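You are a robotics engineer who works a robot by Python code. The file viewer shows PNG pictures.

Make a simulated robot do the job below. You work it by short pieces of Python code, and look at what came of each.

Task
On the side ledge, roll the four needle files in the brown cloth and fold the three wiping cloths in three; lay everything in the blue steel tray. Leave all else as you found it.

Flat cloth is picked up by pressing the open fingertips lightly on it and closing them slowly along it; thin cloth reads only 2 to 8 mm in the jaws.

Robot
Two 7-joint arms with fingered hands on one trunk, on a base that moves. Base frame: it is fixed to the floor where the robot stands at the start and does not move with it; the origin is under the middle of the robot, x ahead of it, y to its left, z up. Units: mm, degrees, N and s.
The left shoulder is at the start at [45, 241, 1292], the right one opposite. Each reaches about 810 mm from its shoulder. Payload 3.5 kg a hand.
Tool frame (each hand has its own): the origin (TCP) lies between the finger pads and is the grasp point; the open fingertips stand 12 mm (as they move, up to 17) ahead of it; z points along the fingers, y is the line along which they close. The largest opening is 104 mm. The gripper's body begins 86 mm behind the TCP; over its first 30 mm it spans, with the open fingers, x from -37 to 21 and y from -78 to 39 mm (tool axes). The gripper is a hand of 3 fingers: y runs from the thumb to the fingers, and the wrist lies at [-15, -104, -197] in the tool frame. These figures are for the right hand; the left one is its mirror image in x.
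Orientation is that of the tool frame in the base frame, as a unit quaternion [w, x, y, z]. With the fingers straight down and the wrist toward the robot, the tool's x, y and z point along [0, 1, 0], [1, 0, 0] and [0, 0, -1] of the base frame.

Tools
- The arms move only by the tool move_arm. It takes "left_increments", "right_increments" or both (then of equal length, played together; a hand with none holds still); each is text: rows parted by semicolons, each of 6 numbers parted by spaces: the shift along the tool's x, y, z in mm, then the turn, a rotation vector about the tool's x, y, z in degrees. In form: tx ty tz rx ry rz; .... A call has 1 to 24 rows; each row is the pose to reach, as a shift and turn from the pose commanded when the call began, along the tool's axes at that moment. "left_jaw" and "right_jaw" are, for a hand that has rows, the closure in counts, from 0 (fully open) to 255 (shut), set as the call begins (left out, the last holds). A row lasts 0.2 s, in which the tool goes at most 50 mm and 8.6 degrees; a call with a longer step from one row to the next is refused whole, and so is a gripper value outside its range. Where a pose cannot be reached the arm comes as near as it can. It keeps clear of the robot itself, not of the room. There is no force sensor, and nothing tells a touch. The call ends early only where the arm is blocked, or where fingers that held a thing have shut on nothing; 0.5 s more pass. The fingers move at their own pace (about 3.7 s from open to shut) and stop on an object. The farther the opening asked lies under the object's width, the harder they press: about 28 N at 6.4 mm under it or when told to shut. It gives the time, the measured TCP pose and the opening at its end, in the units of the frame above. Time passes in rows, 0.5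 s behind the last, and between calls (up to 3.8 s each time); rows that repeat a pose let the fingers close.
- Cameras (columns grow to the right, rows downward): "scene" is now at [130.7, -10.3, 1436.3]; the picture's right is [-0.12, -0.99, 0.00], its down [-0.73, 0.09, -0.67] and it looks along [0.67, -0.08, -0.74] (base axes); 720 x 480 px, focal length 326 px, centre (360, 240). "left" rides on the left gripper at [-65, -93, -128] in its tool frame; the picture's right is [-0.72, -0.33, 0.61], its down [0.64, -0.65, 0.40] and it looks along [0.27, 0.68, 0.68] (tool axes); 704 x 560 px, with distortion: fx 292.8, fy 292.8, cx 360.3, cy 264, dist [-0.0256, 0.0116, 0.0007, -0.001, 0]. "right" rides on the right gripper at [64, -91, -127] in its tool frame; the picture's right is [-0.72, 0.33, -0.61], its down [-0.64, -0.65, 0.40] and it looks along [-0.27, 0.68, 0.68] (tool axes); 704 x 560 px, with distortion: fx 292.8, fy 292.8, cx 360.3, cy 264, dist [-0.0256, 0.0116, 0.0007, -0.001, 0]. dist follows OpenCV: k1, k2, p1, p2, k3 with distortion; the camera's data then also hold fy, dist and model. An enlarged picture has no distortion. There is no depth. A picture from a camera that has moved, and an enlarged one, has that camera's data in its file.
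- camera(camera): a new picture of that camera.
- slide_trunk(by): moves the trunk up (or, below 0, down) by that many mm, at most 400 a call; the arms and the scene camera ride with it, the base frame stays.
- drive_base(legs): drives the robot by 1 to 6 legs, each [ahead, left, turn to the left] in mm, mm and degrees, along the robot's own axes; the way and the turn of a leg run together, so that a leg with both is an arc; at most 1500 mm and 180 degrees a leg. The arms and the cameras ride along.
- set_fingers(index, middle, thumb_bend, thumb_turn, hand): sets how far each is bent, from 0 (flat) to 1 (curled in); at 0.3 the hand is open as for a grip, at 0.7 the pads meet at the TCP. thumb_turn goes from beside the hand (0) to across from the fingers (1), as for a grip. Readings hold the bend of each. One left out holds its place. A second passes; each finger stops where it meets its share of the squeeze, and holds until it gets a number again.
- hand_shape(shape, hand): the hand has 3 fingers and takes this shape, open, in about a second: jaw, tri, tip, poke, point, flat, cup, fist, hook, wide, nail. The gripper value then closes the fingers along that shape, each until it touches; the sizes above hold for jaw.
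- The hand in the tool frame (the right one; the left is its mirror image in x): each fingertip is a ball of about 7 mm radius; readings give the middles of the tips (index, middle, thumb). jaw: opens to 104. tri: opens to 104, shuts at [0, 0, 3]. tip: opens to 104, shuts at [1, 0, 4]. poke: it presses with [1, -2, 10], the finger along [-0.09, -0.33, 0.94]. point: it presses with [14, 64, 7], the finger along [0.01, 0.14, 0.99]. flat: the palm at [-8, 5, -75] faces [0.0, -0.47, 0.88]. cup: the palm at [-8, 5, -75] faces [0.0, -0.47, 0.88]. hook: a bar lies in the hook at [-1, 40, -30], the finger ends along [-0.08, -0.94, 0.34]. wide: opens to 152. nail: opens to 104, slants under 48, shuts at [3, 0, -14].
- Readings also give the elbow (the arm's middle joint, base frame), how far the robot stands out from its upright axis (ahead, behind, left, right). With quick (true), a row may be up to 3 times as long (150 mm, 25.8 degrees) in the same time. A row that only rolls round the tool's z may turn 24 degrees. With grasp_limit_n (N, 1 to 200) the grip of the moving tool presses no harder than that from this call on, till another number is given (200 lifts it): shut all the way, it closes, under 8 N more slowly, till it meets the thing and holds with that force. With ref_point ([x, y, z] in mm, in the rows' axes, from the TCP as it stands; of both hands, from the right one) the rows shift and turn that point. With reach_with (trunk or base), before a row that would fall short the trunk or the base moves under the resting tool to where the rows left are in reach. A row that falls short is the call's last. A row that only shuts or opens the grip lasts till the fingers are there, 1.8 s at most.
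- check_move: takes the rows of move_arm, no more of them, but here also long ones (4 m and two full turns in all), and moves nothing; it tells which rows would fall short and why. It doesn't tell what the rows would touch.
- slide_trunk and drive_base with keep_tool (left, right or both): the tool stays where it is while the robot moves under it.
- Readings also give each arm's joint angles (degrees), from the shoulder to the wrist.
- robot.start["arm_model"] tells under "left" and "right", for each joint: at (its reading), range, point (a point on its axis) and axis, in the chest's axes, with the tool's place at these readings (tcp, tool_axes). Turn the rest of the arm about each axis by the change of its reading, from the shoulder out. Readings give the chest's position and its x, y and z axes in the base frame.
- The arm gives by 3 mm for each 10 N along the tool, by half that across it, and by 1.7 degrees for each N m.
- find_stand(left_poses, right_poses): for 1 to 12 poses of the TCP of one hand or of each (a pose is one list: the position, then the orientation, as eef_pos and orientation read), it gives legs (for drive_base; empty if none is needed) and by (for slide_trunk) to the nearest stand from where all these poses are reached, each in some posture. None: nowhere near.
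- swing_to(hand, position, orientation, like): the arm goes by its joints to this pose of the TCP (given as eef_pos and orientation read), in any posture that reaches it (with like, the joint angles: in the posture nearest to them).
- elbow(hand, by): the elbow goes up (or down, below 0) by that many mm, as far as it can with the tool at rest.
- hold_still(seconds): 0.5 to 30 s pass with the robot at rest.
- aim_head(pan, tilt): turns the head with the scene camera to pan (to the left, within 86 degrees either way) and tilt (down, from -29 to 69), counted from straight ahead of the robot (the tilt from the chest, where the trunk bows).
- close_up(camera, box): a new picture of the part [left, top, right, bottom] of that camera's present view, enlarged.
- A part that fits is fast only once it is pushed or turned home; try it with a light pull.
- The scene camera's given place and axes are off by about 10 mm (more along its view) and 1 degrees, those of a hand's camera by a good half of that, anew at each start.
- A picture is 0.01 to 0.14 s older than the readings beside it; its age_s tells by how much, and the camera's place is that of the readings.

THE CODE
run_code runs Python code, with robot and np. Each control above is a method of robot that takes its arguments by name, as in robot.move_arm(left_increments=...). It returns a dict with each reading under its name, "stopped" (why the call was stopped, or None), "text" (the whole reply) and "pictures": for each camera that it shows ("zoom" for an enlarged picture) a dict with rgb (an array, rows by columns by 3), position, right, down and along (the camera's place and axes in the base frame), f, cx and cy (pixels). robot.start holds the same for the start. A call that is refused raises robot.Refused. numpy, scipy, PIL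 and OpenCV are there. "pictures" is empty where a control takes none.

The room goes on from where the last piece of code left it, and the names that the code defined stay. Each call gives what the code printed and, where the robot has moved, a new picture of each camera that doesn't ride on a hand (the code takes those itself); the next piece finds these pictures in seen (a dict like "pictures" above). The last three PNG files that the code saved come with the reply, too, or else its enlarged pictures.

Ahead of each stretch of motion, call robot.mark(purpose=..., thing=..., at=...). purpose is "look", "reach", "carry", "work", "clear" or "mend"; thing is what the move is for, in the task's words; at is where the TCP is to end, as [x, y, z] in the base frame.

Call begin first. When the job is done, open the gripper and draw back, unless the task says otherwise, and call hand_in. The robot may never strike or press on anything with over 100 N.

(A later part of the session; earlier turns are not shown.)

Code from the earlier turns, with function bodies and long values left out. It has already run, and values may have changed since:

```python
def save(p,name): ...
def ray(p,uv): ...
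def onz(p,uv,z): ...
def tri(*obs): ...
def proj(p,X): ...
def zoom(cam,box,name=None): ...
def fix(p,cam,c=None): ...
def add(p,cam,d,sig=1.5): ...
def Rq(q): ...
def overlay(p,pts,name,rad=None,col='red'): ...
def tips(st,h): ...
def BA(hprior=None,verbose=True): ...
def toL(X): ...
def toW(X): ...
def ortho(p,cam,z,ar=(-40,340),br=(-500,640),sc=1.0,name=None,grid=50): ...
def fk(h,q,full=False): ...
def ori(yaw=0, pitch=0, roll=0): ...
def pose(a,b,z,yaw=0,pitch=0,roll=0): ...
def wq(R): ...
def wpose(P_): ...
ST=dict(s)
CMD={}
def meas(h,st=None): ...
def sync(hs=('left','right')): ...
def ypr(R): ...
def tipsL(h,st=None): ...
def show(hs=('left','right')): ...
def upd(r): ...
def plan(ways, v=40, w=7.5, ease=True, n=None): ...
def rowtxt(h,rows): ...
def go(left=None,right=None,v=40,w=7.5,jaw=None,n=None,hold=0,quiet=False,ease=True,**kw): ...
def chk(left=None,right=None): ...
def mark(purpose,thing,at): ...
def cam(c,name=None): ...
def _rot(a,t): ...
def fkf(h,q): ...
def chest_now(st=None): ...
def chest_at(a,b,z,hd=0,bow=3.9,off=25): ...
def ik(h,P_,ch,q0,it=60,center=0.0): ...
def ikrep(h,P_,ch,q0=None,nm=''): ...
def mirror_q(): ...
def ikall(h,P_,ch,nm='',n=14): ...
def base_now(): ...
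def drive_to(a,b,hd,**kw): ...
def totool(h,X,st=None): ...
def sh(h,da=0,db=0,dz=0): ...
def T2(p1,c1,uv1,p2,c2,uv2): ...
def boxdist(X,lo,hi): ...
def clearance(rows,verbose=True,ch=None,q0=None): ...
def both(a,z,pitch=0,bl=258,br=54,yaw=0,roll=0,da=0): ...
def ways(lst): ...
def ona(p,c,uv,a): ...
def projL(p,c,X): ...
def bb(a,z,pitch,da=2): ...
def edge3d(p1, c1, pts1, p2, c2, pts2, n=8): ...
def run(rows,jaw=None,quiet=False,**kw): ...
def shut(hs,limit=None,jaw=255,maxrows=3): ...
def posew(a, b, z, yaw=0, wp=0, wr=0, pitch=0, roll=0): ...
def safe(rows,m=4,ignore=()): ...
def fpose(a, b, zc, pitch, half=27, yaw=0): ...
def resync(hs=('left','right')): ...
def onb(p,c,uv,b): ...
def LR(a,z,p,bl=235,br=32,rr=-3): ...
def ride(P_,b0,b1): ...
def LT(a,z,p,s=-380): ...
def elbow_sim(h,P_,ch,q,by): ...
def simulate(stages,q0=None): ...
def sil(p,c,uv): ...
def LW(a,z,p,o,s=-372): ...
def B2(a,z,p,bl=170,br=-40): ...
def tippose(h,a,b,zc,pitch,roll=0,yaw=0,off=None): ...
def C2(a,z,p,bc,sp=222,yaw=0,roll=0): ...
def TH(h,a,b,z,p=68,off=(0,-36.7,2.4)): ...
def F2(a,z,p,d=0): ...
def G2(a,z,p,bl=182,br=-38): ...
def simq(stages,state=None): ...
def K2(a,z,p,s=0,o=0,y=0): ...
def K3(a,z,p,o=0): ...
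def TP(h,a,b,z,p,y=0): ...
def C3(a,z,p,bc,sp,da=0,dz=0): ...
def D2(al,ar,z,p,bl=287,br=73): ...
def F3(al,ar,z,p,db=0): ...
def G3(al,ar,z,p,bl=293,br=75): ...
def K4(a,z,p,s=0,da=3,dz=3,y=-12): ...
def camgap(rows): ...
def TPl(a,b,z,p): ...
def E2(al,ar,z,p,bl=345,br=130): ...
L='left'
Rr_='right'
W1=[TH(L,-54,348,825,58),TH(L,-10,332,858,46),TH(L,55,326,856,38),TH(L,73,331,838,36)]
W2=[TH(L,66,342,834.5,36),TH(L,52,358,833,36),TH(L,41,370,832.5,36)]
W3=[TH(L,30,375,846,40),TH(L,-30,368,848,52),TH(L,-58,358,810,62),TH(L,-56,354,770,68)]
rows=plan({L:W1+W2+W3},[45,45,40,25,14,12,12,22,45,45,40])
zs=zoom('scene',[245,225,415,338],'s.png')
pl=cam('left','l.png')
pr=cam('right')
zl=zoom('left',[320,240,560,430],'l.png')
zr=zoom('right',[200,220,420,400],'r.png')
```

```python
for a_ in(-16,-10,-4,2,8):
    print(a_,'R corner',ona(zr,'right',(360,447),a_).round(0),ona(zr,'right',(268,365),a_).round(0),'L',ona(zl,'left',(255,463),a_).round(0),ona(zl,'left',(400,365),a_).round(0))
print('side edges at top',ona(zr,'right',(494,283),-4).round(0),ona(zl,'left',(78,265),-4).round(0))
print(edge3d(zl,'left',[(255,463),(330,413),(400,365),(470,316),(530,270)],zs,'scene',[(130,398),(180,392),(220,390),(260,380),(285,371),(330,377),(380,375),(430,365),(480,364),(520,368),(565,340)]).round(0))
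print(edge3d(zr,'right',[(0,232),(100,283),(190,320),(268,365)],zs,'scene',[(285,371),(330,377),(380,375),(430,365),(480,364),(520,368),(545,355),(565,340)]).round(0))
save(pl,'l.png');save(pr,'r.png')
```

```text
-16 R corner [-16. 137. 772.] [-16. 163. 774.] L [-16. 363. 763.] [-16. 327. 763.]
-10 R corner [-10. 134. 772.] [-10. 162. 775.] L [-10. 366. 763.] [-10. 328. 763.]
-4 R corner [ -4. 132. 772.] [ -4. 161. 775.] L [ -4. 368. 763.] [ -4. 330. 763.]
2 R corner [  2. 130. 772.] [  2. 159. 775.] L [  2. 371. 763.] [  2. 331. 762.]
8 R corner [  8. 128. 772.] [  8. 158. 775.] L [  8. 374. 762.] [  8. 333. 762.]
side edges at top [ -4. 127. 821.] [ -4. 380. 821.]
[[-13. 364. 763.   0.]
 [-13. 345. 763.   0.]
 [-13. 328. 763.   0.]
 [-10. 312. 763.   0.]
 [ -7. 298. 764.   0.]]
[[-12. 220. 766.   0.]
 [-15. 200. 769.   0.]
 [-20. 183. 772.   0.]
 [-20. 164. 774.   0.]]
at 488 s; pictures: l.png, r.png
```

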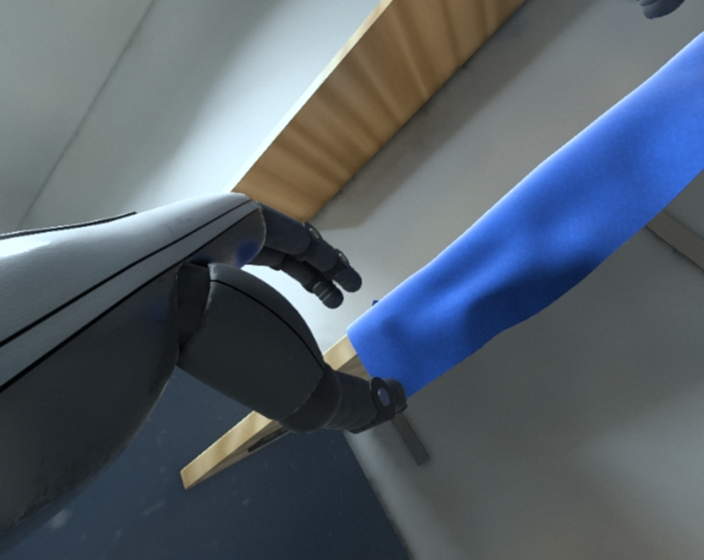

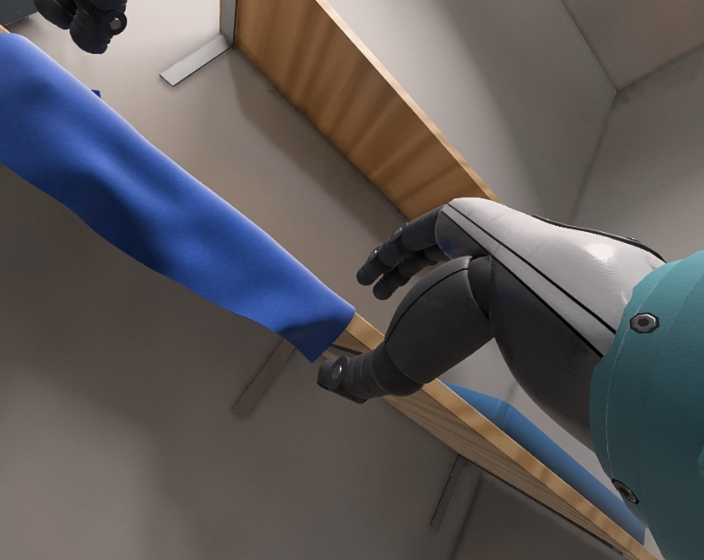

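```python
off=(0,-55,2.8)
bl,br=360,146
rows=plan({L:[TH(L,-47,bl,749,68,off)],Rr_:[TH(Rr_,-45,br,759,68,off)]},n=4)
for h in rows: rows[h]+= [rows[h][-1]]*0
mark('reach','blue wiping cloth: hanging edge',TH(L,2,bl,757,68,off)[0])
run(safe(rows),jaw={L:32,Rr_:32})
print(ST['left_fingertips'],ST['right_fingertips']);print(tipsL(L),tipsL(Rr_))
pl=cam('left','l.png');pr=cam('right','r.png')
```

```text
left ikerr 0.0 {'ledge': (36, 'knuckle', 3)} q [  18.   11.  -68.   49. -106.  -74.  145.] elbow [-380.  508.  988.] j6min -74 j4max 53
right ikerr 0.0 {'ledge': (39, 'knuckle', 3)} q [  20.    9.  -72.   50. -101.  -76.  139.] elbow [-367.  -24.  989.] j6min -77 j4max 52
left tcp [-28.3 360.  800.6] ypr [-0.4 67.8  0.4] err [ 0.7  0.  -0.4] w 91.8 elbow [-379.9  508.   988. ] q [18.5, 11.4, -67.7, 49.3, -105.9, -73.5, 144.6]
right tcp [-26.2 146.3 811. ] ypr [-0.5 68.2  0.5] err [ 0.8  0.3 -0. ] w 89.6 elbow [-366.9  -22.8  989. ] q [20.2, 8.3, -71.7, 49.6, -101.1, -76.1, 139.9]
[[-5.7, 52.7, 4.0], [11.5, 52.8, 3.4], [0.1, -53.7, 3.5]] [[5.7, 53.1, 4.5], [-11.4, 51.6, 3.7], [0.4, -53.8, 2.6]]
[[ -4.6 354.2 847.9]
 [ -5.2 371.4 848.2]
 [-45.3 360.3 749.6]] [[ -2.3 151.8 858.7]
 [ -3.6 134.7 857.5]
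 [-43.7 146.9 760.1]]
at 490 s; pictures: scene, l.png, r.png
```

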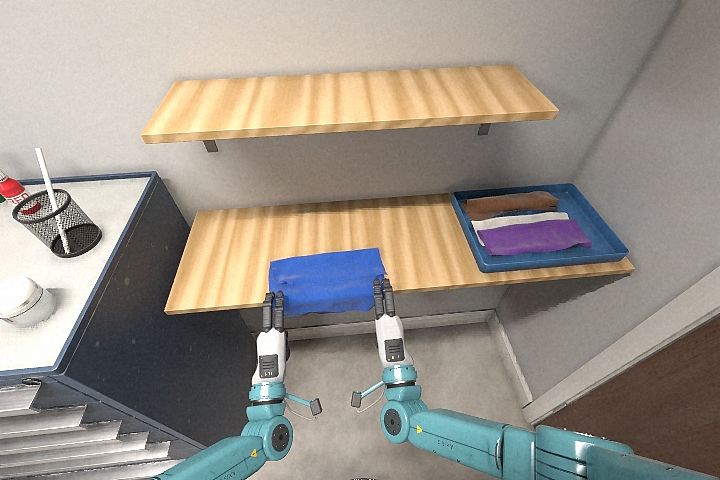

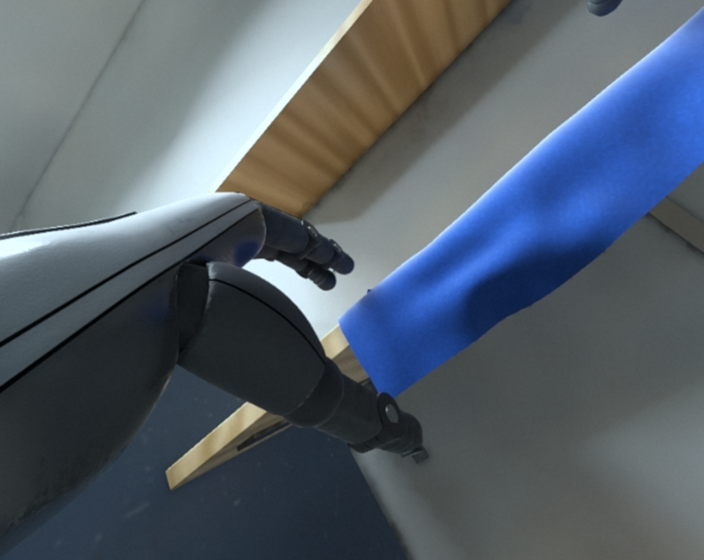

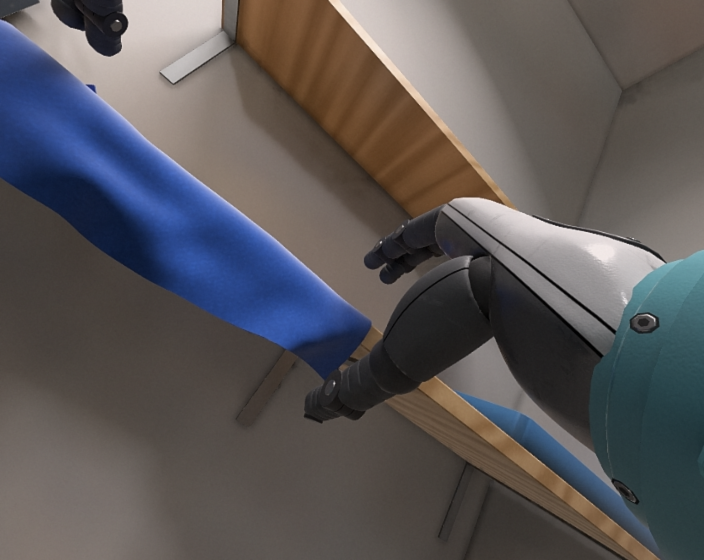

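```python
print('L knuckle cap',onb(pl,'left',(392,410),351).round(0),'tip',onb(pl,'left',(412,438),360).round(0))
print('R knuckle cap',onb(pr,'right',(332,387),156).round(0),'tip',onb(pr,'right',(316,405),147).round(0))
zl=zoom('left',[310,330,460,470],'l.png');zr=zoom('right',[270,310,420,450],'r.png')
```

```text
L knuckle cap [-61. 351. 762.] tip [-41. 360. 747.]
R knuckle cap [-65. 156. 771.] tip [-41. 147. 760.]
at 490 s; pictures: l.png, r.png
```

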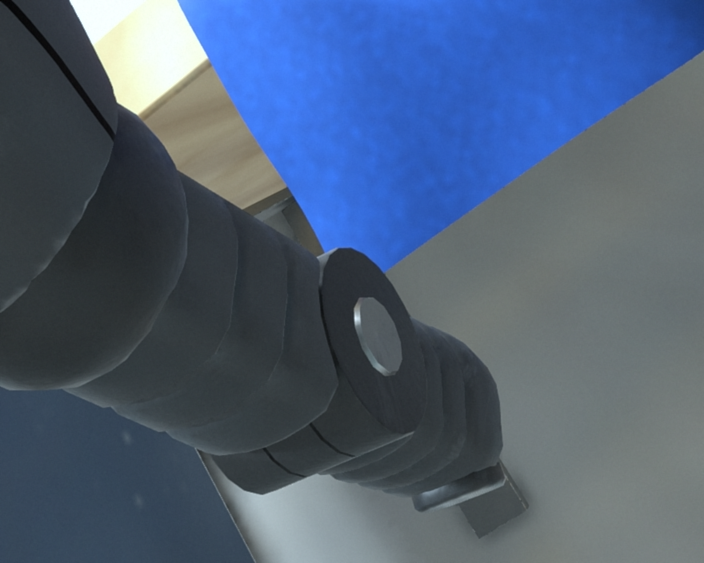

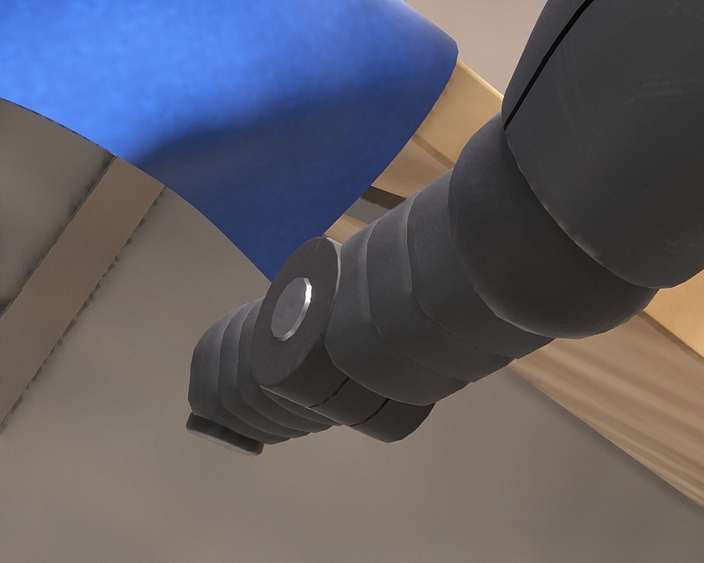

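```python
off=(0,-53.7,3.0)
print([ (k,v['range']) for k,v in enumerate(robot.start['arm_model']['left']['joints'])] if 'joints' in robot.start['arm_model']['left'] else robot.start['arm_model']['left'])
def scoop(p):
    Lw=[TH(L,a,bl,z,pp,off) for a,z,pp in[(-28,745,(68+p)/2),(2,746,p),(2,757,p),(-11,763,p),(-27,775,p),(-42,792,p-4),(-50,807,68)]]
    Rw=[TH(Rr_,a,br,z,pp,off) for a,z,pp in[(-24,755,(68+p)/2),(9,756,p),(9,768,p),(-8,773,p),(-21,782,p),(-33,795,p-4),(-39,808,68)]]
    return Lw,Rw
for p in(76,80,84):
    Lw,Rw=scoop(p);rows=plan({L:Lw,Rr_:Rw},[25,22,10,12,14,14,14]);print(p,len(rows[L]));clearance(rows)
r_=robot.check_move(left_increments=rowtxt(L,rows[L]),right_increments=rowtxt(Rr_,rows[Rr_]));print(r_['text'])
```

```text
{'at': [129.23, 59.09, -79.93, 112.75, 92.68, -98.19, 53.71], 'range': [[-66.0, 170.0], [-23.0, 147.0], [-147.0, 147.0], [2.0, 144.0], [-164.0, 164.0], [-115.0, 115.0], [-172.0, 172.0]], 'point': [[20.0, 173.5, 0.0], [20.0, 240.5, 0.0], [56.0, 318.1, 29.4], [155.6, 484.8, 117.2], [203.2, 430.8, 177.1], [269.0, 279.7, 270.2], [305.0, 279.5, 228.6]], 'axis': [[0.0, -1.0, 0.0], [-0.6324, 0.0, 0.7746], [-0.3979, -0.858, -0.3248], [0.7388, -0.0898, -0.6679], [-0.3477, 0.7982, -0.4919], [-0.6112, -0.5908, -0.5266], [-0.6542, 0.0026, 0.7563]], 'slides': [False, False, False, False, False, False, False], 'tcp': [386.5, 264.0, 80.5], 'tool_axes': [[0.0027, 1.0, -0.0011], [0.9977, -0.0026, 0.0673], [0.0673, -0.0013, -0.9977]]}
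76 10
left ikerr 12.4 {'ledge': (6, 'knuckle', 2)} q [  15.   21.  -65.   74. -102.  -68.  130.] elbow [-399.  556.  993.] j6min -85 j4max 74
right ikerr 12.2 {'ledge': (12, 'knuckle', 1)} q [ 19.  16. -69.  69. -98. -71. 127.] elbow [-374.  -62.  991.] j6min -85 j4max 69
80 10
left ikerr 23.0 {'ledge': (9, 'knuckle', 2)} q [  15.   21.  -66.   74. -101.  -69.  130.] elbow [-397.  557.  994.] j6min -90 j4max 74
right ikerr 22.1 {'ledge': (14, 'knuckle', 2)} q [ 19.  16. -69.  69. -98. -71. 128.] elbow [-374.  -62.  991.] j6min -90 j4max 69
84 11
left ikerr 1267.6 {'ledge': (12, 'knuckle', 2)} q [ 170.  -23.  -73.    2. -115.  -65.  172.] elbow [-403.  331. 1538.] j6min -107 j4max 36
right ikerr 1260.8 {'shelf': (11, 'wrist', 9), 'ledge': (13, 'knuckle', 2)} q [170. -23. -40.   2. -76. -60. 172.] elbow [-413.  128. 1545.] j6min -103 j4max 38
left hand would fall short: row 2, 3, 4, 5, 6, 7 (row 2: the arm is stretched; short by 10.0 mm and 5.0 degrees; another posture of the arm reaches the last pose; with reach_with the robot looks for a place from which the rows are in reach)
right hand would fall short: row 2, 3, 4, 5, 6, 7 (row 2: the arm is stretched; short by 9.0 mm and 3.0 degrees; another posture of the arm reaches the last pose; with reach_with the robot looks for a place from which the rows are in reach)
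left fingertips at the last pose, as now bent (base frame): [[499.0, 277.0, 906.0], [502.0, 293.0, 906.0], [460.0, 289.0, 807.0]]
right fingertips at the last pose, as now bent (base frame): [[477.0, 76.0, 907.0], [474.0, 59.0, 906.0], [436.0, 77.0, 808.0]]
at 490 s; pictures: scene
```

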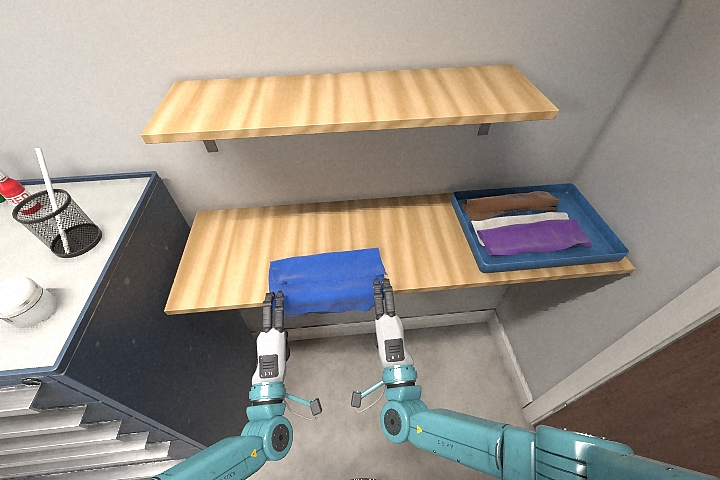

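```python
print(chest_now())
off80=(0,-44.5,3.4)
def scoop(p,off):
    Lw=[TH(L,a,bl,z,pp,off) for a,z,pp in[(-26,747,p),(2,748,p),(2,757,p),(-11,763,p),(-27,775,p),(-42,792,p-4),(-50,807,70)]]
    Rw=[TH(Rr_,a,br,z,pp,off) for a,z,pp in[(-22,757,p),(9,758,p),(9,768,p),(-8,773,p),(-21,782,p),(-33,795,p-4),(-39,808,70)]]
    return Lw,Rw
bc=253
arc=ways([C2(a,z,p,bc,214) for a,z,p in[(-42,823,68),(-90,830,62),(-80,855,50),(-60,875,28),(-30,884,2),(-2,876,-15),(20,859,-24),(30,847,-27)]])
rel=ways([C2(a,z,p,bc,200) for a,z,p in[(33,852,-27),(37,866,-26),(32,888,-14),(-15,888,20),(-58,852,50),(-54,816,62),(-2,820,55),(15,945,52)]])
for dz in(0,-30,-45,-60):
    ch=chest_now();ch=(ch[0]+[0,0,dz],ch[1])
    st=(ch,base_now(),{h:np.array(ST[h+'_joint angles']) for h in CMD},dict(CMD))
    Lw,Rw=scoop(80,off80)
    M,st=simq([('go',{L:Lw,Rr_:Rw})],st);print(dz,'scoop',M)
    M,st=simq([('go',arc),('go',rel)],st);print('   arc',M)
    M,st2=simq([('elbow','right',-60),('drive',(-450,82,-26.6)),('go',ways([K4(120,940,40,12),K4(150,890,26),K4(100,860,26),K4(62,850,30),K4(62,900,30),K4(-30,930,40)]))],st);print('   tray',M)
```

```text
(array([-480.4,  233.1, 1278.8]), array([[ 1. , -0. ,  0.1],
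       [ 0. ,  1. ,  0. ],
       [-0.1,  0. ,  1. ]]))
0 scoop {'err': 27, 'side': 338, 'tray': 216, 'shelf': 279, 'cab': 168, 'j2': -9, 'j4': 6, 'j6r': -74}
   arc {'err': 0, 'side': 287, 'tray': 205, 'shelf': 44, 'cab': 87, 'j2': 1, 'j4': 53, 'j6r': -49}
   tray {'err': 0, 'side': 46, 'tray': 22, 'shelf': 109, 'cab': 233, 'j2': -10, 'j4': 39, 'j6r': -15}
-30 scoop {'err': 6, 'side': 317, 'tray': 216, 'shelf': 279, 'cab': 160, 'j2': -6, 'j4': 17, 'j6r': -72}
   arc {'err': 0, 'side': 278, 'tray': 205, 'shelf': 44, 'cab': 71, 'j2': 2, 'j4': 58, 'j6r': -52}
   tray {'err': 0, 'side': 40, 'tray': 22, 'shelf': 109, 'cab': 227, 'j2': -9, 'j4': 48, 'j6r': -22}
-45 scoop {'err': 0, 'side': 310, 'tray': 216, 'shelf': 279, 'cab': 156, 'j2': -1, 'j4': 29, 'j6r': -71}
   arc {'err': 0, 'side': 276, 'tray': 205, 'shelf': 44, 'cab': 65, 'j2': 1, 'j4': 60, 'j6r': -52}
   tray {'err': 0, 'side': 40, 'tray': 22, 'shelf': 109, 'cab': 227, 'j2': -8, 'j4': 52, 'j6r': -25}
-60 scoop {'err': 0, 'side': 303, 'tray': 216, 'shelf': 279, 'cab': 150, 'j2': 5, 'j4': 41, 'j6r': -70}
   arc {'err': 0, 'side': 274, 'tray': 205, 'shelf': 44, 'cab': 60, 'j2': 1, 'j4': 62, 'j6r': -53}
   tray {'err': 0, 'side': 40, 'tray': 22, 'shelf': 109, 'cab': 227, 'j2': -8, 'j4': 55, 'j6r': -28}
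at 490 s; pictures: none, as the robot has not moved
```

```python
mark('reach','blue wiping cloth: hanging edge',TH(L,2,bl,757,80,off80)[0])
r=upd(robot.slide_trunk(by=-50,keep_tool='both'));sync();show();print(chest_now(),base_now())
Lw,Rw=scoop(80,off80)
M,st=simq([('go',{L:Lw,Rr_:Rw})]);print('scoop',M)
M,st=simq([('go',arc),('go',rel)],st);print('   arc',M)
M,st2=simq([('elbow','right',-60),('drive',(-450,82,-26.6)),('go',ways([K4(120,940,40,12),K4(150,890,26),K4(100,860,26),K4(62,850,30),K4(62,900,30),K4(-30,930,40)]))],st);print('   tray',M)
zs=zoom('scene',[235,205,425,332],'s.png')
```

```text
left tcp [-28.6 360.2 800.9] ypr [-0.4 68.1  0.6] err [0. 0. 0.] w 91.8 elbow [-390.5  554.   941. ] q [16.1, 20.2, -65.0, 72.7, -102.7, -69.3, 130.9]
right tcp [-26.3 146.2 811.2] ypr [-0.5 68.1  0.5] err [0. 0. 0.] w 89.6 elbow [-371.5  -69.1  939. ] q [18.7, 17.0, -69.5, 73.0, -98.1, -72.6, 125.7]
(array([-468.6,  233.3, 1228.5]), array([[ 1. , -0. ,  0.1],
       [ 0. ,  1. ,  0. ],
       [-0.1,  0. ,  1. ]])) (np.float64(-506.88429170656894), np.float64(233.36908343638288), np.float64(0.6074979021982472))
scoop {'err': 0, 'side': 304, 'tray': 216, 'shelf': 279, 'cab': 147, 'j2': 4, 'j4': 39, 'j6r': -71}
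   arc {'err': 0, 'side': 273, 'tray': 205, 'shelf': 44, 'cab': 58, 'j2': 2, 'j4': 66, 'j6r': -53}
   tray {'err': 0, 'side': 36, 'tray': 22, 'shelf': 109, 'cab': 227, 'j2': -8, 'j4': 59, 'j6r': -29}
at 491 s; pictures: scene, s.png
```

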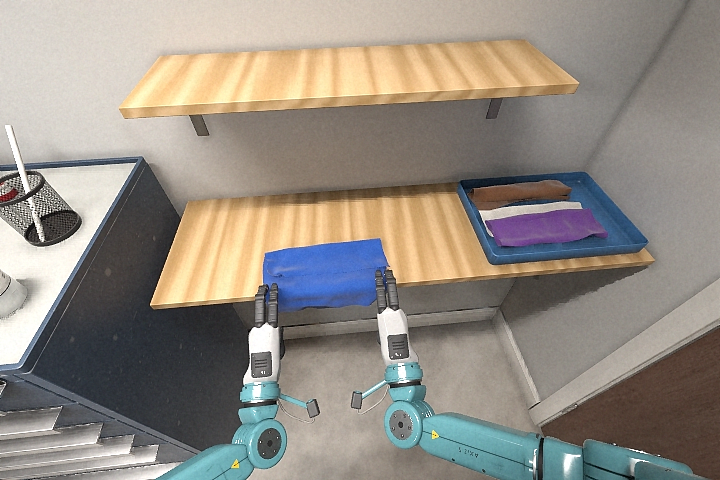

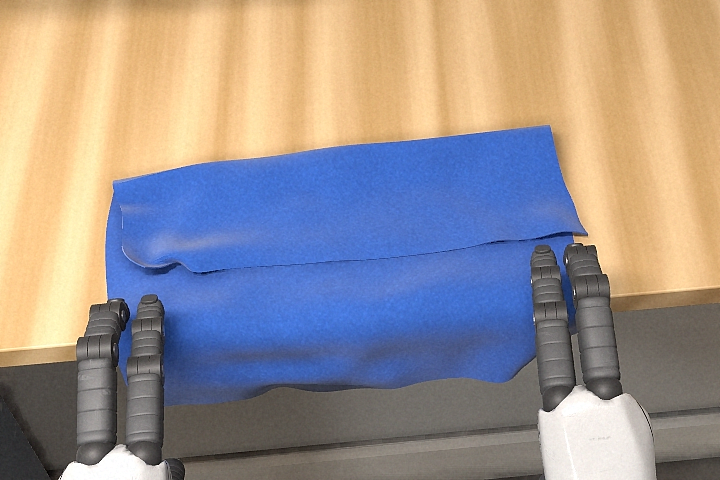

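```python
Lw=[TH(L,-42,bl,746,78,off80)]+Lw;Rw=[TH(Rr_,-40,br,756,78,off80)]+Rw
rows=plan({L:Lw,Rr_:Rw},[8,18,18,9,11,13,14,14],w=5);print(len(rows[L]),camgap(rows))
for l,r in zip(rows[L],rows[Rr_]): print((l[0]+l[1].apply(off80)).round(0),(r[0]+r[1].apply(off80)).round(0),ypr(l[1]).round(0)[1])
run(safe(rows,m=-3),jaw={L:80,Rr_:80})
print(ST['left_fingertips'],ST['right_fingertips']);print(tipsL(L),tipsL(Rr_))
zs=zoom('scene',[235,225,425,352],'s.png');zl=zoom('left',[290,260,500,450],'l.png');zr=zoom('right',[220,250,430,440],'r.png')
```

```text
13 85.54556122809603
[-45. 360. 753.] [-42. 146. 763.] 71.0
[-44. 360. 747.] [-42. 146. 757.] 76.0
[-36. 360. 746.] [-33. 146. 756.] 79.0
[-16. 360. 747.] [-11. 146. 757.] 80.0
[  1. 360. 748.] [  8. 146. 758.] 80.0
[  2. 360. 754.] [  9. 146. 764.] 80.0
[ -1. 360. 759.] [  5. 146. 770.] 80.0
[-10. 360. 763.] [ -7. 146. 773.] 80.0
[-20. 360. 769.] [-16. 146. 778.] 80.0
[-31. 360. 778.] [-24. 146. 784.] 79.0
[-41. 360. 790.] [-32. 146. 793.] 77.0
[-48. 360. 802.] [-37. 146. 803.] 72.0
[-50. 360. 807.] [-39. 146. 808.] 70.0
left ikerr 0.0 {'ledge': (6, 'knuckle', 4)} q [  14.   25.  -63.   87. -101.  -68.  123.] elbow [-403.  579.  946.] j6min -84 j4max 87
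right ikerr 0.0 {'ledge': (7, 'knuckle', 4)} q [ 18.  20. -68.  83. -97. -71. 119.] elbow [-375.  -86.  943.] j6min -85 j4max 83
left tcp [-37.8 359.7 849.4] ypr [-0.3 69.8  0.2] err [ 0.1 -0.3 -0.6] w 73.4 elbow [-401.9  580.5  947. ] q [14.0, 25.3, -63.8, 87.0, -100.5, -67.7, 122.5]
right tcp [-26.8 146.1 851.1] ypr [ 0.3 69.8 -0.5] err [0.1 0.1 0.1] w 70.8 elbow [-374.7  -86.9  943. ] q [18.1, 20.5, -68.2, 83.4, -96.9, -71.3, 118.7]
[[-5.5, 42.3, 4.2], [11.3, 42.9, 3.0], [-0.4, -43.2, 3.2]] [[6.4, 41.8, 5.1], [-10.4, 43.0, 3.8], [-0.5, -43.5, 3.5]]
[[-19.3 354.1 887.6]
 [-20.2 370.9 888.6]
 [-49.8 359.4 807.8]] [[ -7.6 152.5 888.5]
 [ -8.4 135.7 890.2]
 [-38.6 145.5 809.1]]
at 494 s; pictures: scene, s.png, l.png, r.png
```

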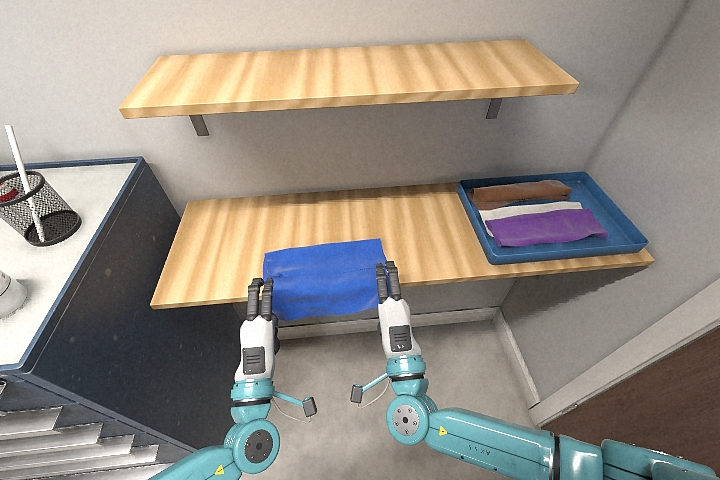

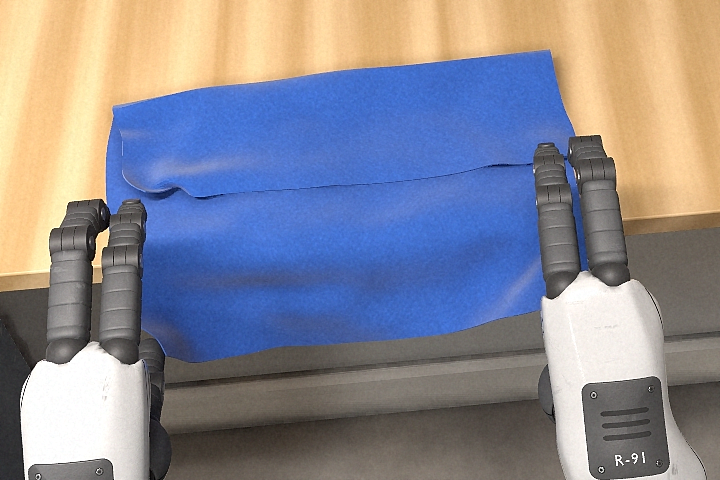

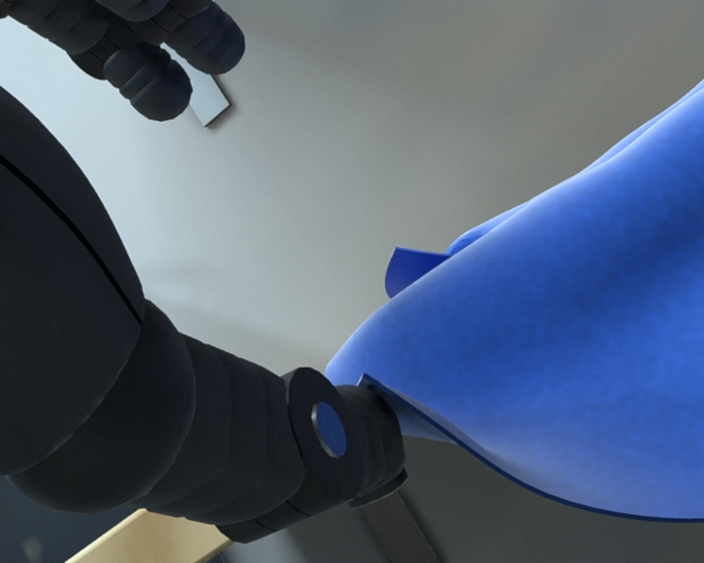

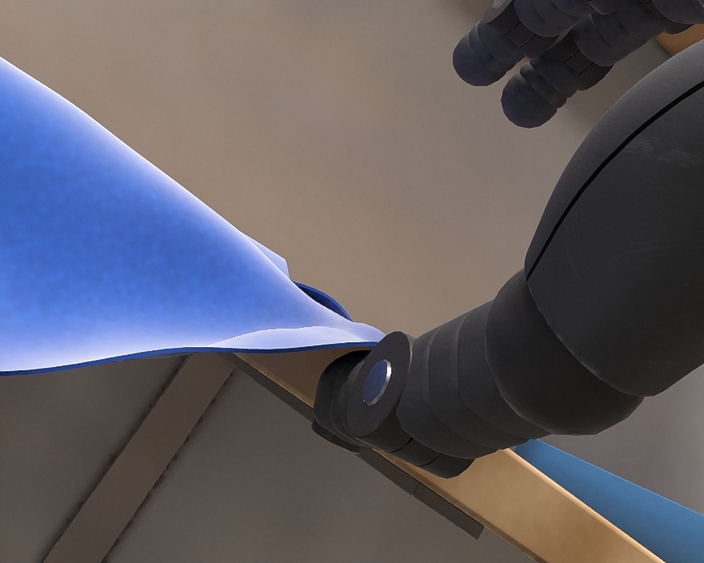

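```python
zl=zoom('left',[360,350,450,430],'l.png');pr=cam('right','r0.png')
X=toW(np.array([[-50,360,815.]]));uv=proj(fix(pr,'right'),X)[0];print(uv)
zr2=zoom('right',[max(0,uv[0]-50),max(0,uv[1]-45),max(0,uv[0]-50)+110,max(0,uv[1]-45)+90],'r.png')
z1=zoom('scene',[252,285,304,330],'s.png')
```

```text
[-236.9  -22.4]
at 494 s; pictures: r0.png, r.png, s.png
```

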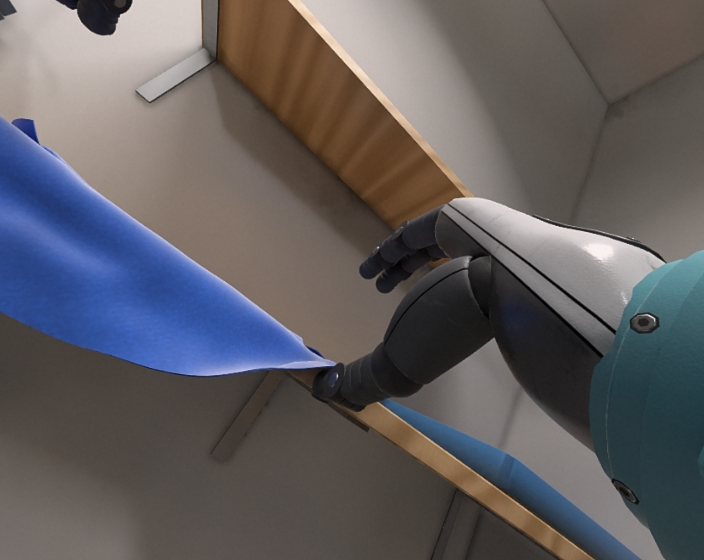

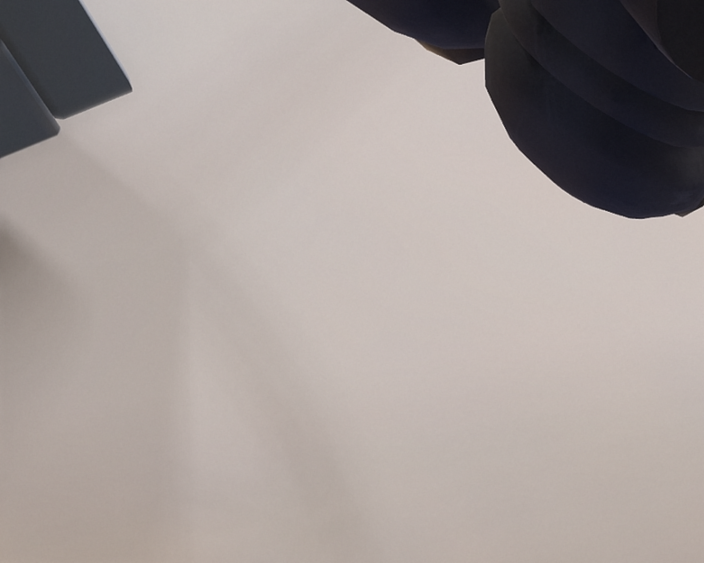

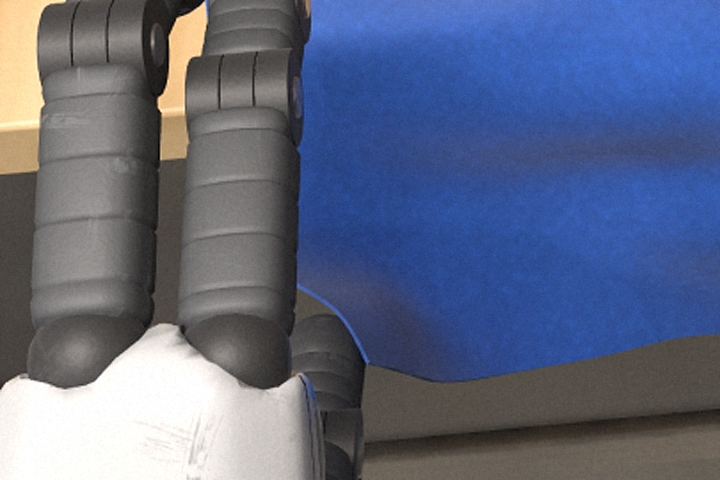

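View l.png

```text
The path l.png is not an absolute path, it should start with `/`. Maybe you meant /l.png?
```

```python
import os;print(os.getcwd())
save(zl,'l.png')
zl2=zoom('left',[290,260,500,450],'l2.png')
print(T2(zl2,'left',(365,376),z1,'scene',(367,363)))
print(edge3d(zl2,'left',[(420,412),(470,455),(540,495),(620,515),(700,520)],z1,'scene',[(367,363),(400,372),(440,382),(520,372),(600,357),(720,335)]).round(0))
for z_ in(815,810,805,800): print(z_,toL(onz(fix(z1,'scene'),(300,287),z_)).round(0),toL(onz(fix(z1,'scene'),(335,315),z_)).round(0))
```

```text
/workdir/runs/start0
(array([-55.4, 348.8, 814.4]), np.float64(0.11106811118276556))
[[-53. 345. 806.   0.]
 [-50. 344. 798.   0.]
 [-47. 339. 789.   0.]
 [-42. 333. 781.   0.]
 [-39. 325. 776.   0.]]
815 [-39. 362. 815.] [-46. 355. 815.]
810 [-36. 363. 810.] [-43. 356. 810.]
805 [-33. 364. 805.] [-40. 358. 805.]
800 [-31. 366. 800.] [-37. 359. 800.]
at 494 s; pictures: l.png, l2.png
```

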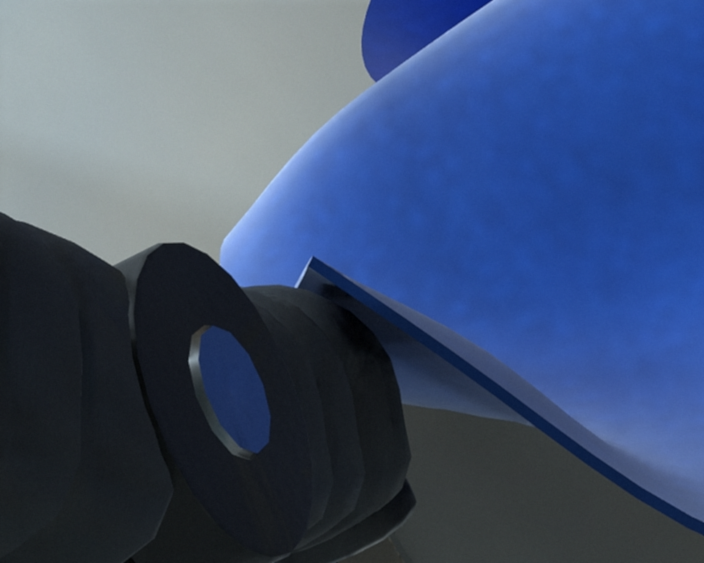

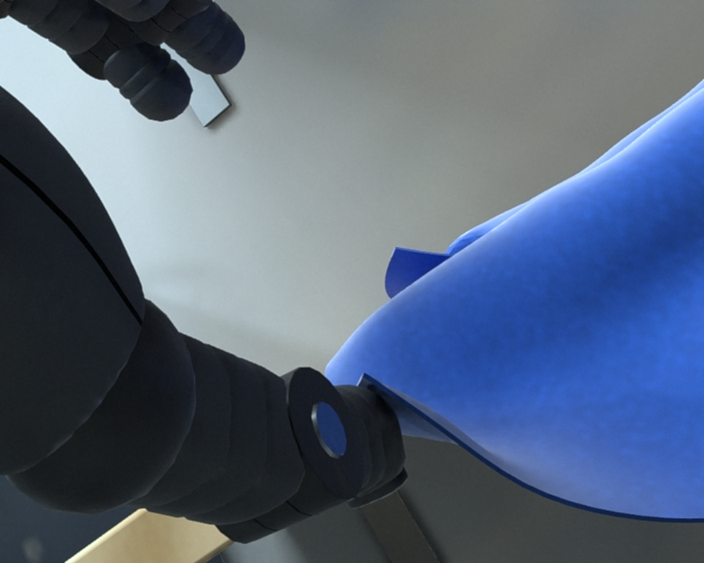

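```python
zr=zoom('right',[280,325,370,410],'r.png');z2=zoom('scene',[360,255,420,320],'s.png')
```

```text
at 494 s; pictures: r.png, s.png
```

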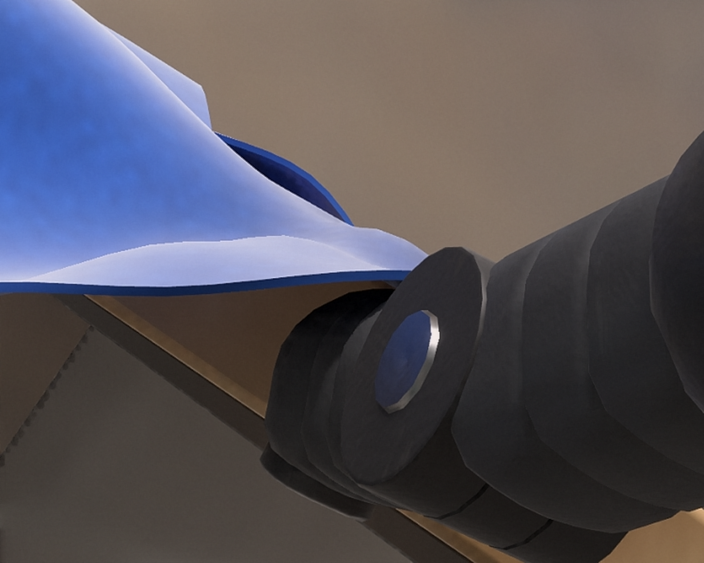

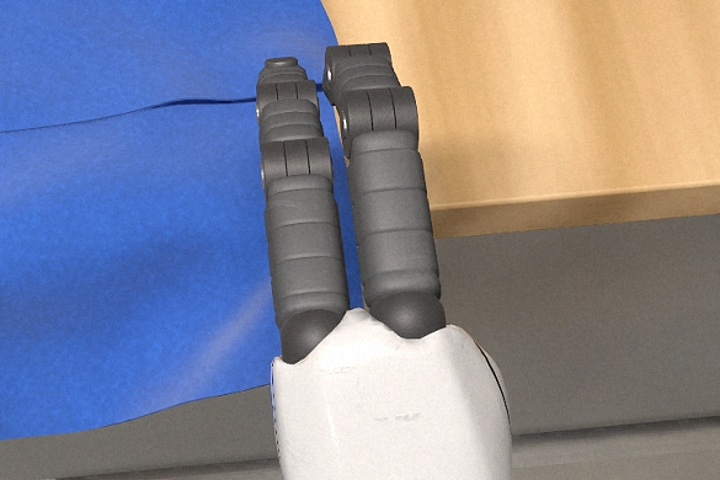

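```python
bl=351
rr=plan({Rr_:[pose(-35,br,823,0,68)]},n=13,ease=False)[Rr_];rr+=[rr[-1]]
ll=plan({L:[TH(L,-48,358,785,73,off80),TH(L,-46,bl,748,79,off80)]},n=6)[L];ll+=[ll[-1]]*(len(rr)-len(ll))
rows={L:ll,Rr_:rr};print(camgap(rows))
mark('mend','blue wiping cloth: pinch right corner, scoop left corner again',rr[-1][0])
run(safe(rows,m=-3),jaw={Rr_:255},grasp_limit_n=18)
print(tipsL(L),tipsL(Rr_))
zs=zoom('scene',[235,225,425,352],'s.png');zl=zoom('left',[290,260,500,450],'l.png');zr=zoom('right',[220,250,430,440],'r.png')
```

```text
85.83228549419354
left ikerr 0.0 {} q [  19.   12.  -68.   52. -113.  -84.  144.] elbow [-377.  509.  935.] j6min -84 j4max 84
right ikerr 0.0 {} q [ 17.  19. -69.  78. -98. -72. 122.] elbow [-379.  -79.  940.] j6min -72 j4max 83
left tcp [-41.1 350.9 792.6] ypr [ 0.8 79.  -0.7] err [-0.2 -0.1  0.3] w 73.4 elbow [-377.1  509.6  935. ] q [18.7, 11.6, -68.6, 52.0, -112.4, -83.8, 143.8]
right tcp [-35.3 146.2 822.4] ypr [-0.4 68.1  0.2] err [-0.3  0.2 -0.6] w 0.0 elbow [-379.2  -77.5  939. ] q [17.2, 18.7, -69.0, 78.1, -97.7, -72.3, 122.4]
[[-28.9 345.5 833.3]
 [-29.9 362.3 834.1]
 [-46.1 350.3 749.6]] [[-31.4 152.3 822.1]
 [-31.7 135.2 821. ]
 [-35.4 146.1 811.8]]
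at 498 s; pictures: scene, s.png, l.png, r.png
```

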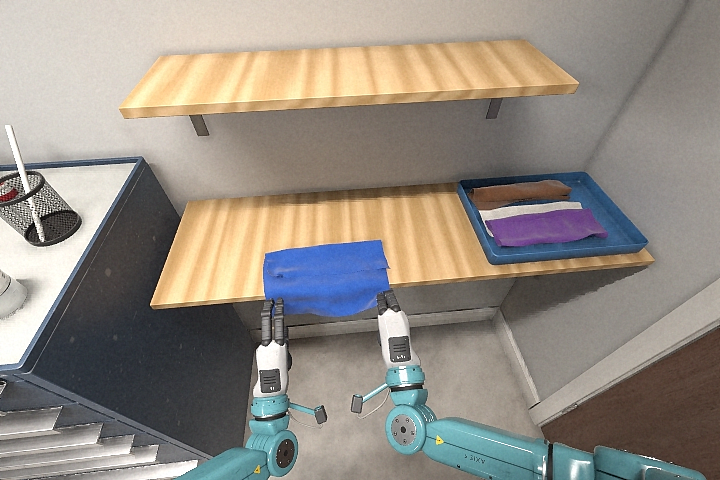

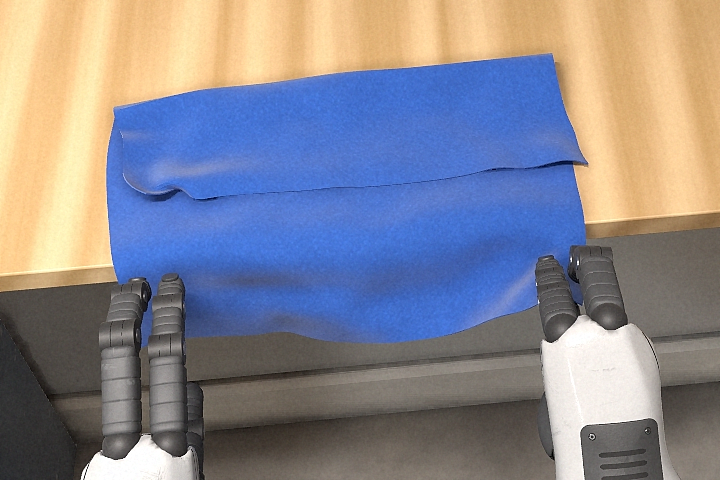

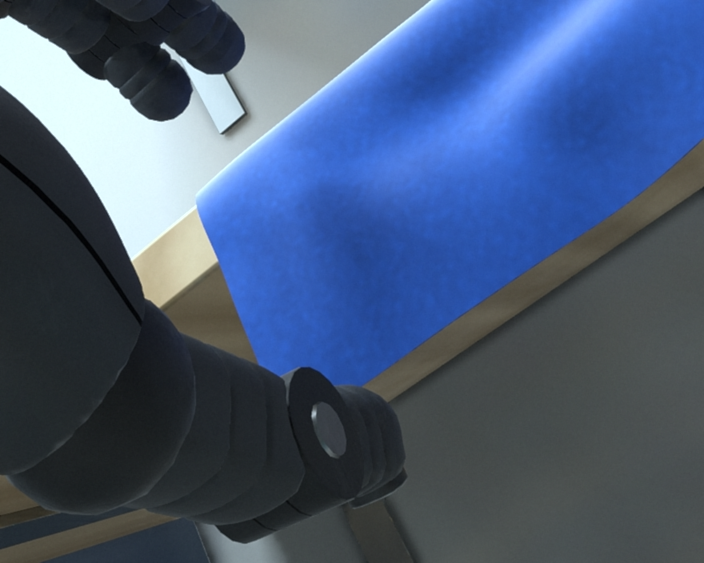

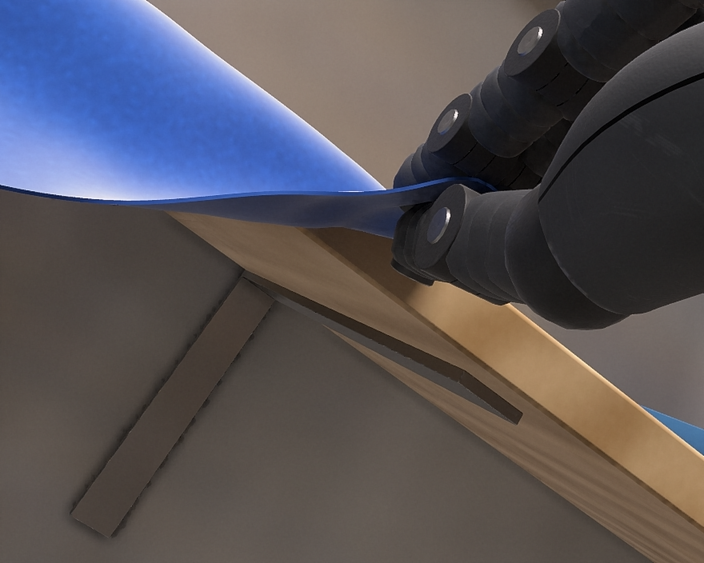

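```python
print(edge3d(zl,'left',[(368,385),(450,330),(540,265),(620,210),(690,152)],zs,'scene',[(145,343),(190,339),(240,337),(275,332),(300,334),(350,342),(400,342),(450,334),(490,320)]).round(0))
for a_ in(-14,-8): print(ona(zl,'left',(257,362),a_).round(0),ona(zl,'left',(368,385),a_).round(0))
print(ona(zl,'left',(197,200),-4).round(0))
ortho(zs,'scene',826,(-60,140),(100,400),3.0,'o.png',grid=20);
```

```text
[[-17. 356. 760.   0.]
 [-18. 336. 760.   0.]
 [-18. 316. 760.   0.]
 [-18. 299. 760.   0.]
 [-21. 285. 761.   0.]]
[-14. 378. 777.] [-14. 358. 761.]
[ -8. 381. 778.] [ -8. 361. 762.]
[ -4. 380. 820.]
at 498 s; pictures: o.png
```

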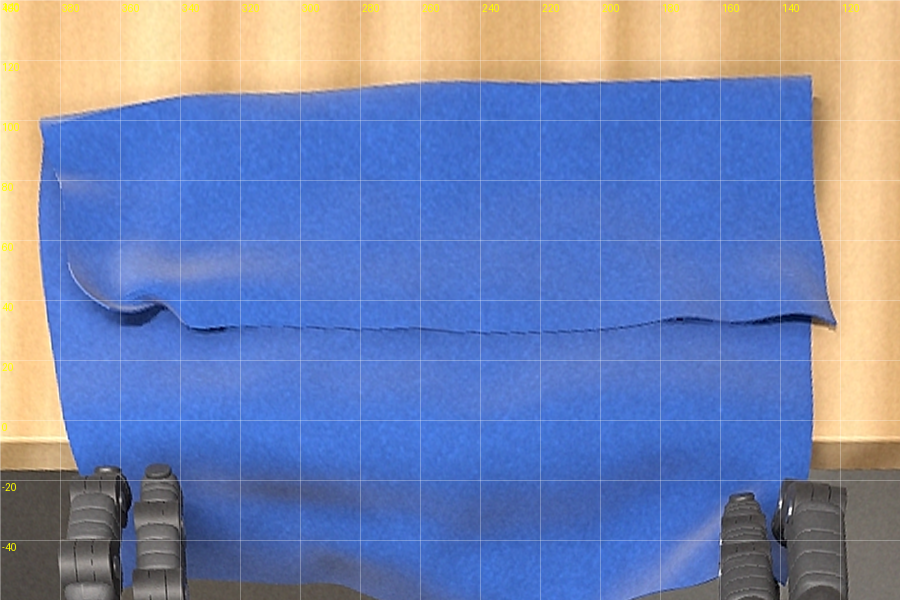

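```python
off=(0,-47,3.2)
Lw=[TH(L,a,b,z,pp,off) for a,b,z,pp in[(-40,351,745,80),(-24,351,745,80),(-2,351,746,80),(-2,351,756,80),(-14,350,762,80),(-28,348,775,80),(-39,344,790,76),(-44,341,802,71)]]
rows=plan({L:Lw},[8,16,18,9,11,13,14,14],w=5);print(len(rows[L]))
print(min(np.linalg.norm((l[0]+l[1].apply([-65,-93,-128]))-(CMD['right'][0]+CMD['right'][1].apply([64,-91,-127]))) for l in rows[L]))
mark('mend','blue wiping cloth: scoop left corner again',Lw[-1][0])
run(safe(rows,m=-3),jaw={L:65})
print(ST['left_fingertips']);print(tipsL(L))
zs=zoom('scene',[235,225,425,352],'s.png');zl=zoom('left',[310,290,500,470],'l.png')
```

```text
10
67.71063431680834
left ikerr 0.0 {'ledge': (11, 'knuckle', 3)} q [  15.   21.  -64.   83. -102.  -69.  123.] elbow [-395.  560.  941.] j6min -85 j4max 83
left tcp [-31.4 340.8 847.2] ypr [ 0.3 70.6 -0.2] err [ 0.3 -0.2 -0.3] w 79.0 elbow [-394.6  560.4  942. ] q [15.3, 21.4, -64.3, 83.0, -101.7, -68.4, 122.6]
[[-5.8, 45.2, 3.7], [11.4, 45.0, 4.4], [-0.3, -46.2, 3.7]]
[[-12.9 335.1 888.6]
 [-12.3 352.3 888.2]
 [-43.3 340.4 802.4]]
at 500 s; pictures: scene, s.png, l.png
```

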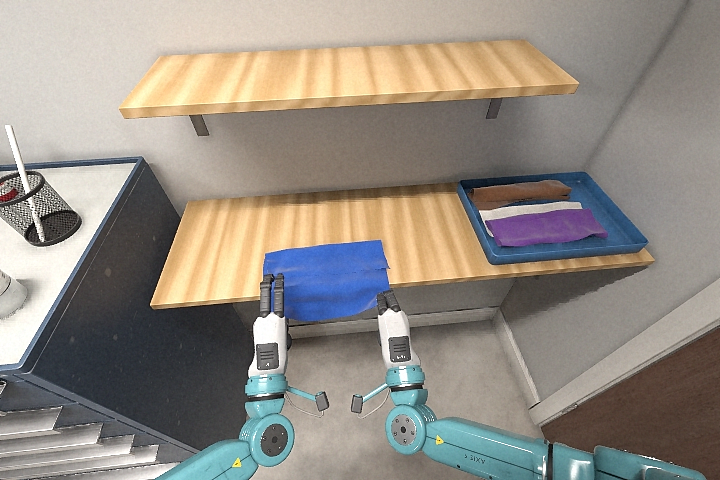

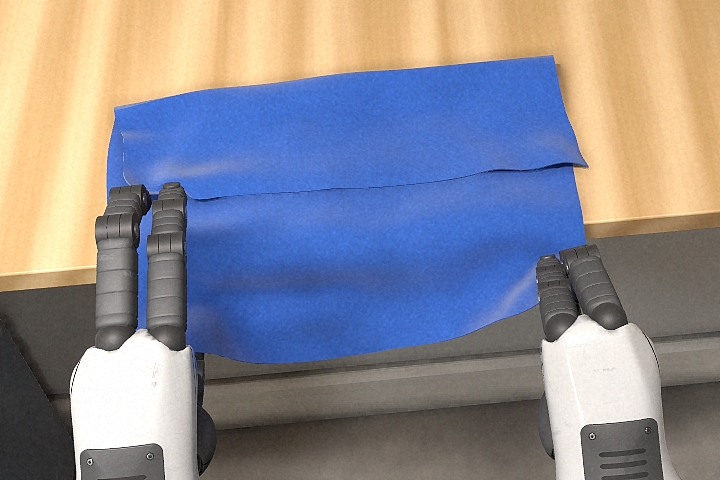

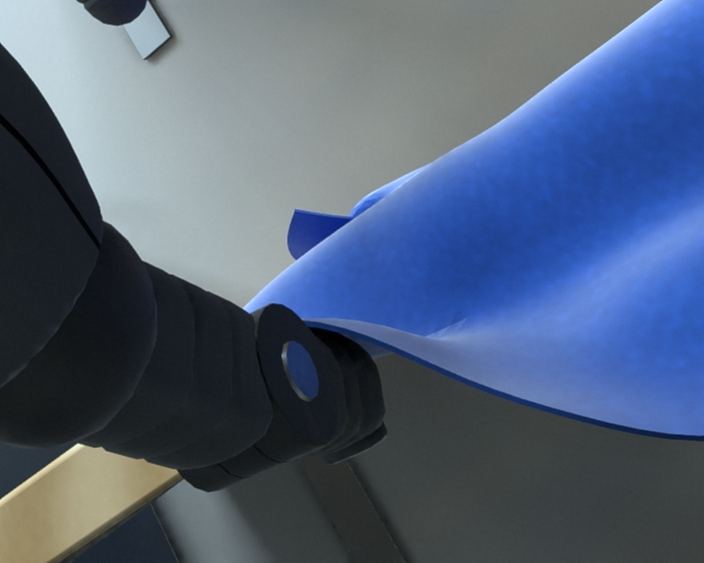

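```python
print(onb(zl,'left',(330,326),336).round(0),onb(zl,'left',(305,322),342).round(0))
ll=plan({L:[pose(-39,341,817,0,68)]},n=14,ease=False)[L];ll+=[ll[-1]]
mark('reach','blue wiping cloth: pinch left corner',ll[-1][0])
run(safe({L:ll},m=-3),jaw={L:255},grasp_limit_n=18)
print(tipsL(L),tipsL(Rr_))
zs=zoom('scene',[235,225,425,352],'s.png');zl=zoom('left',[280,240,490,430],'l.png');zr=zoom('right',[220,250,430,440],'r.png')
```

```text
[-41. 336. 810.] [-35. 342. 813.]
left ikerr 0.0 {} q [  15.   20.  -65.   78. -102.  -69.  126.] elbow [-398.  553.  939.] j6min -69 j4max 82
left tcp [-38.8 340.9 816.8] ypr [ 1.1 67.8 -1.1] err [ 0.2 -0.1 -0.2] w 0.0 elbow [-397.4  552.9  939. ] q [14.6, 19.9, -65.0, 78.3, -101.6, -68.8, 125.7]
[[-33.1 334.2 818.9]
 [-32.8 351.2 815.8]
 [-38.3 342.2 806.9]] [[-30.8 151.5 823. ]
 [-31.6 137.5 820. ]
 [-35.7 144.8 814.4]]
at 504 s; pictures: scene, s.png, l.png, r.png
```

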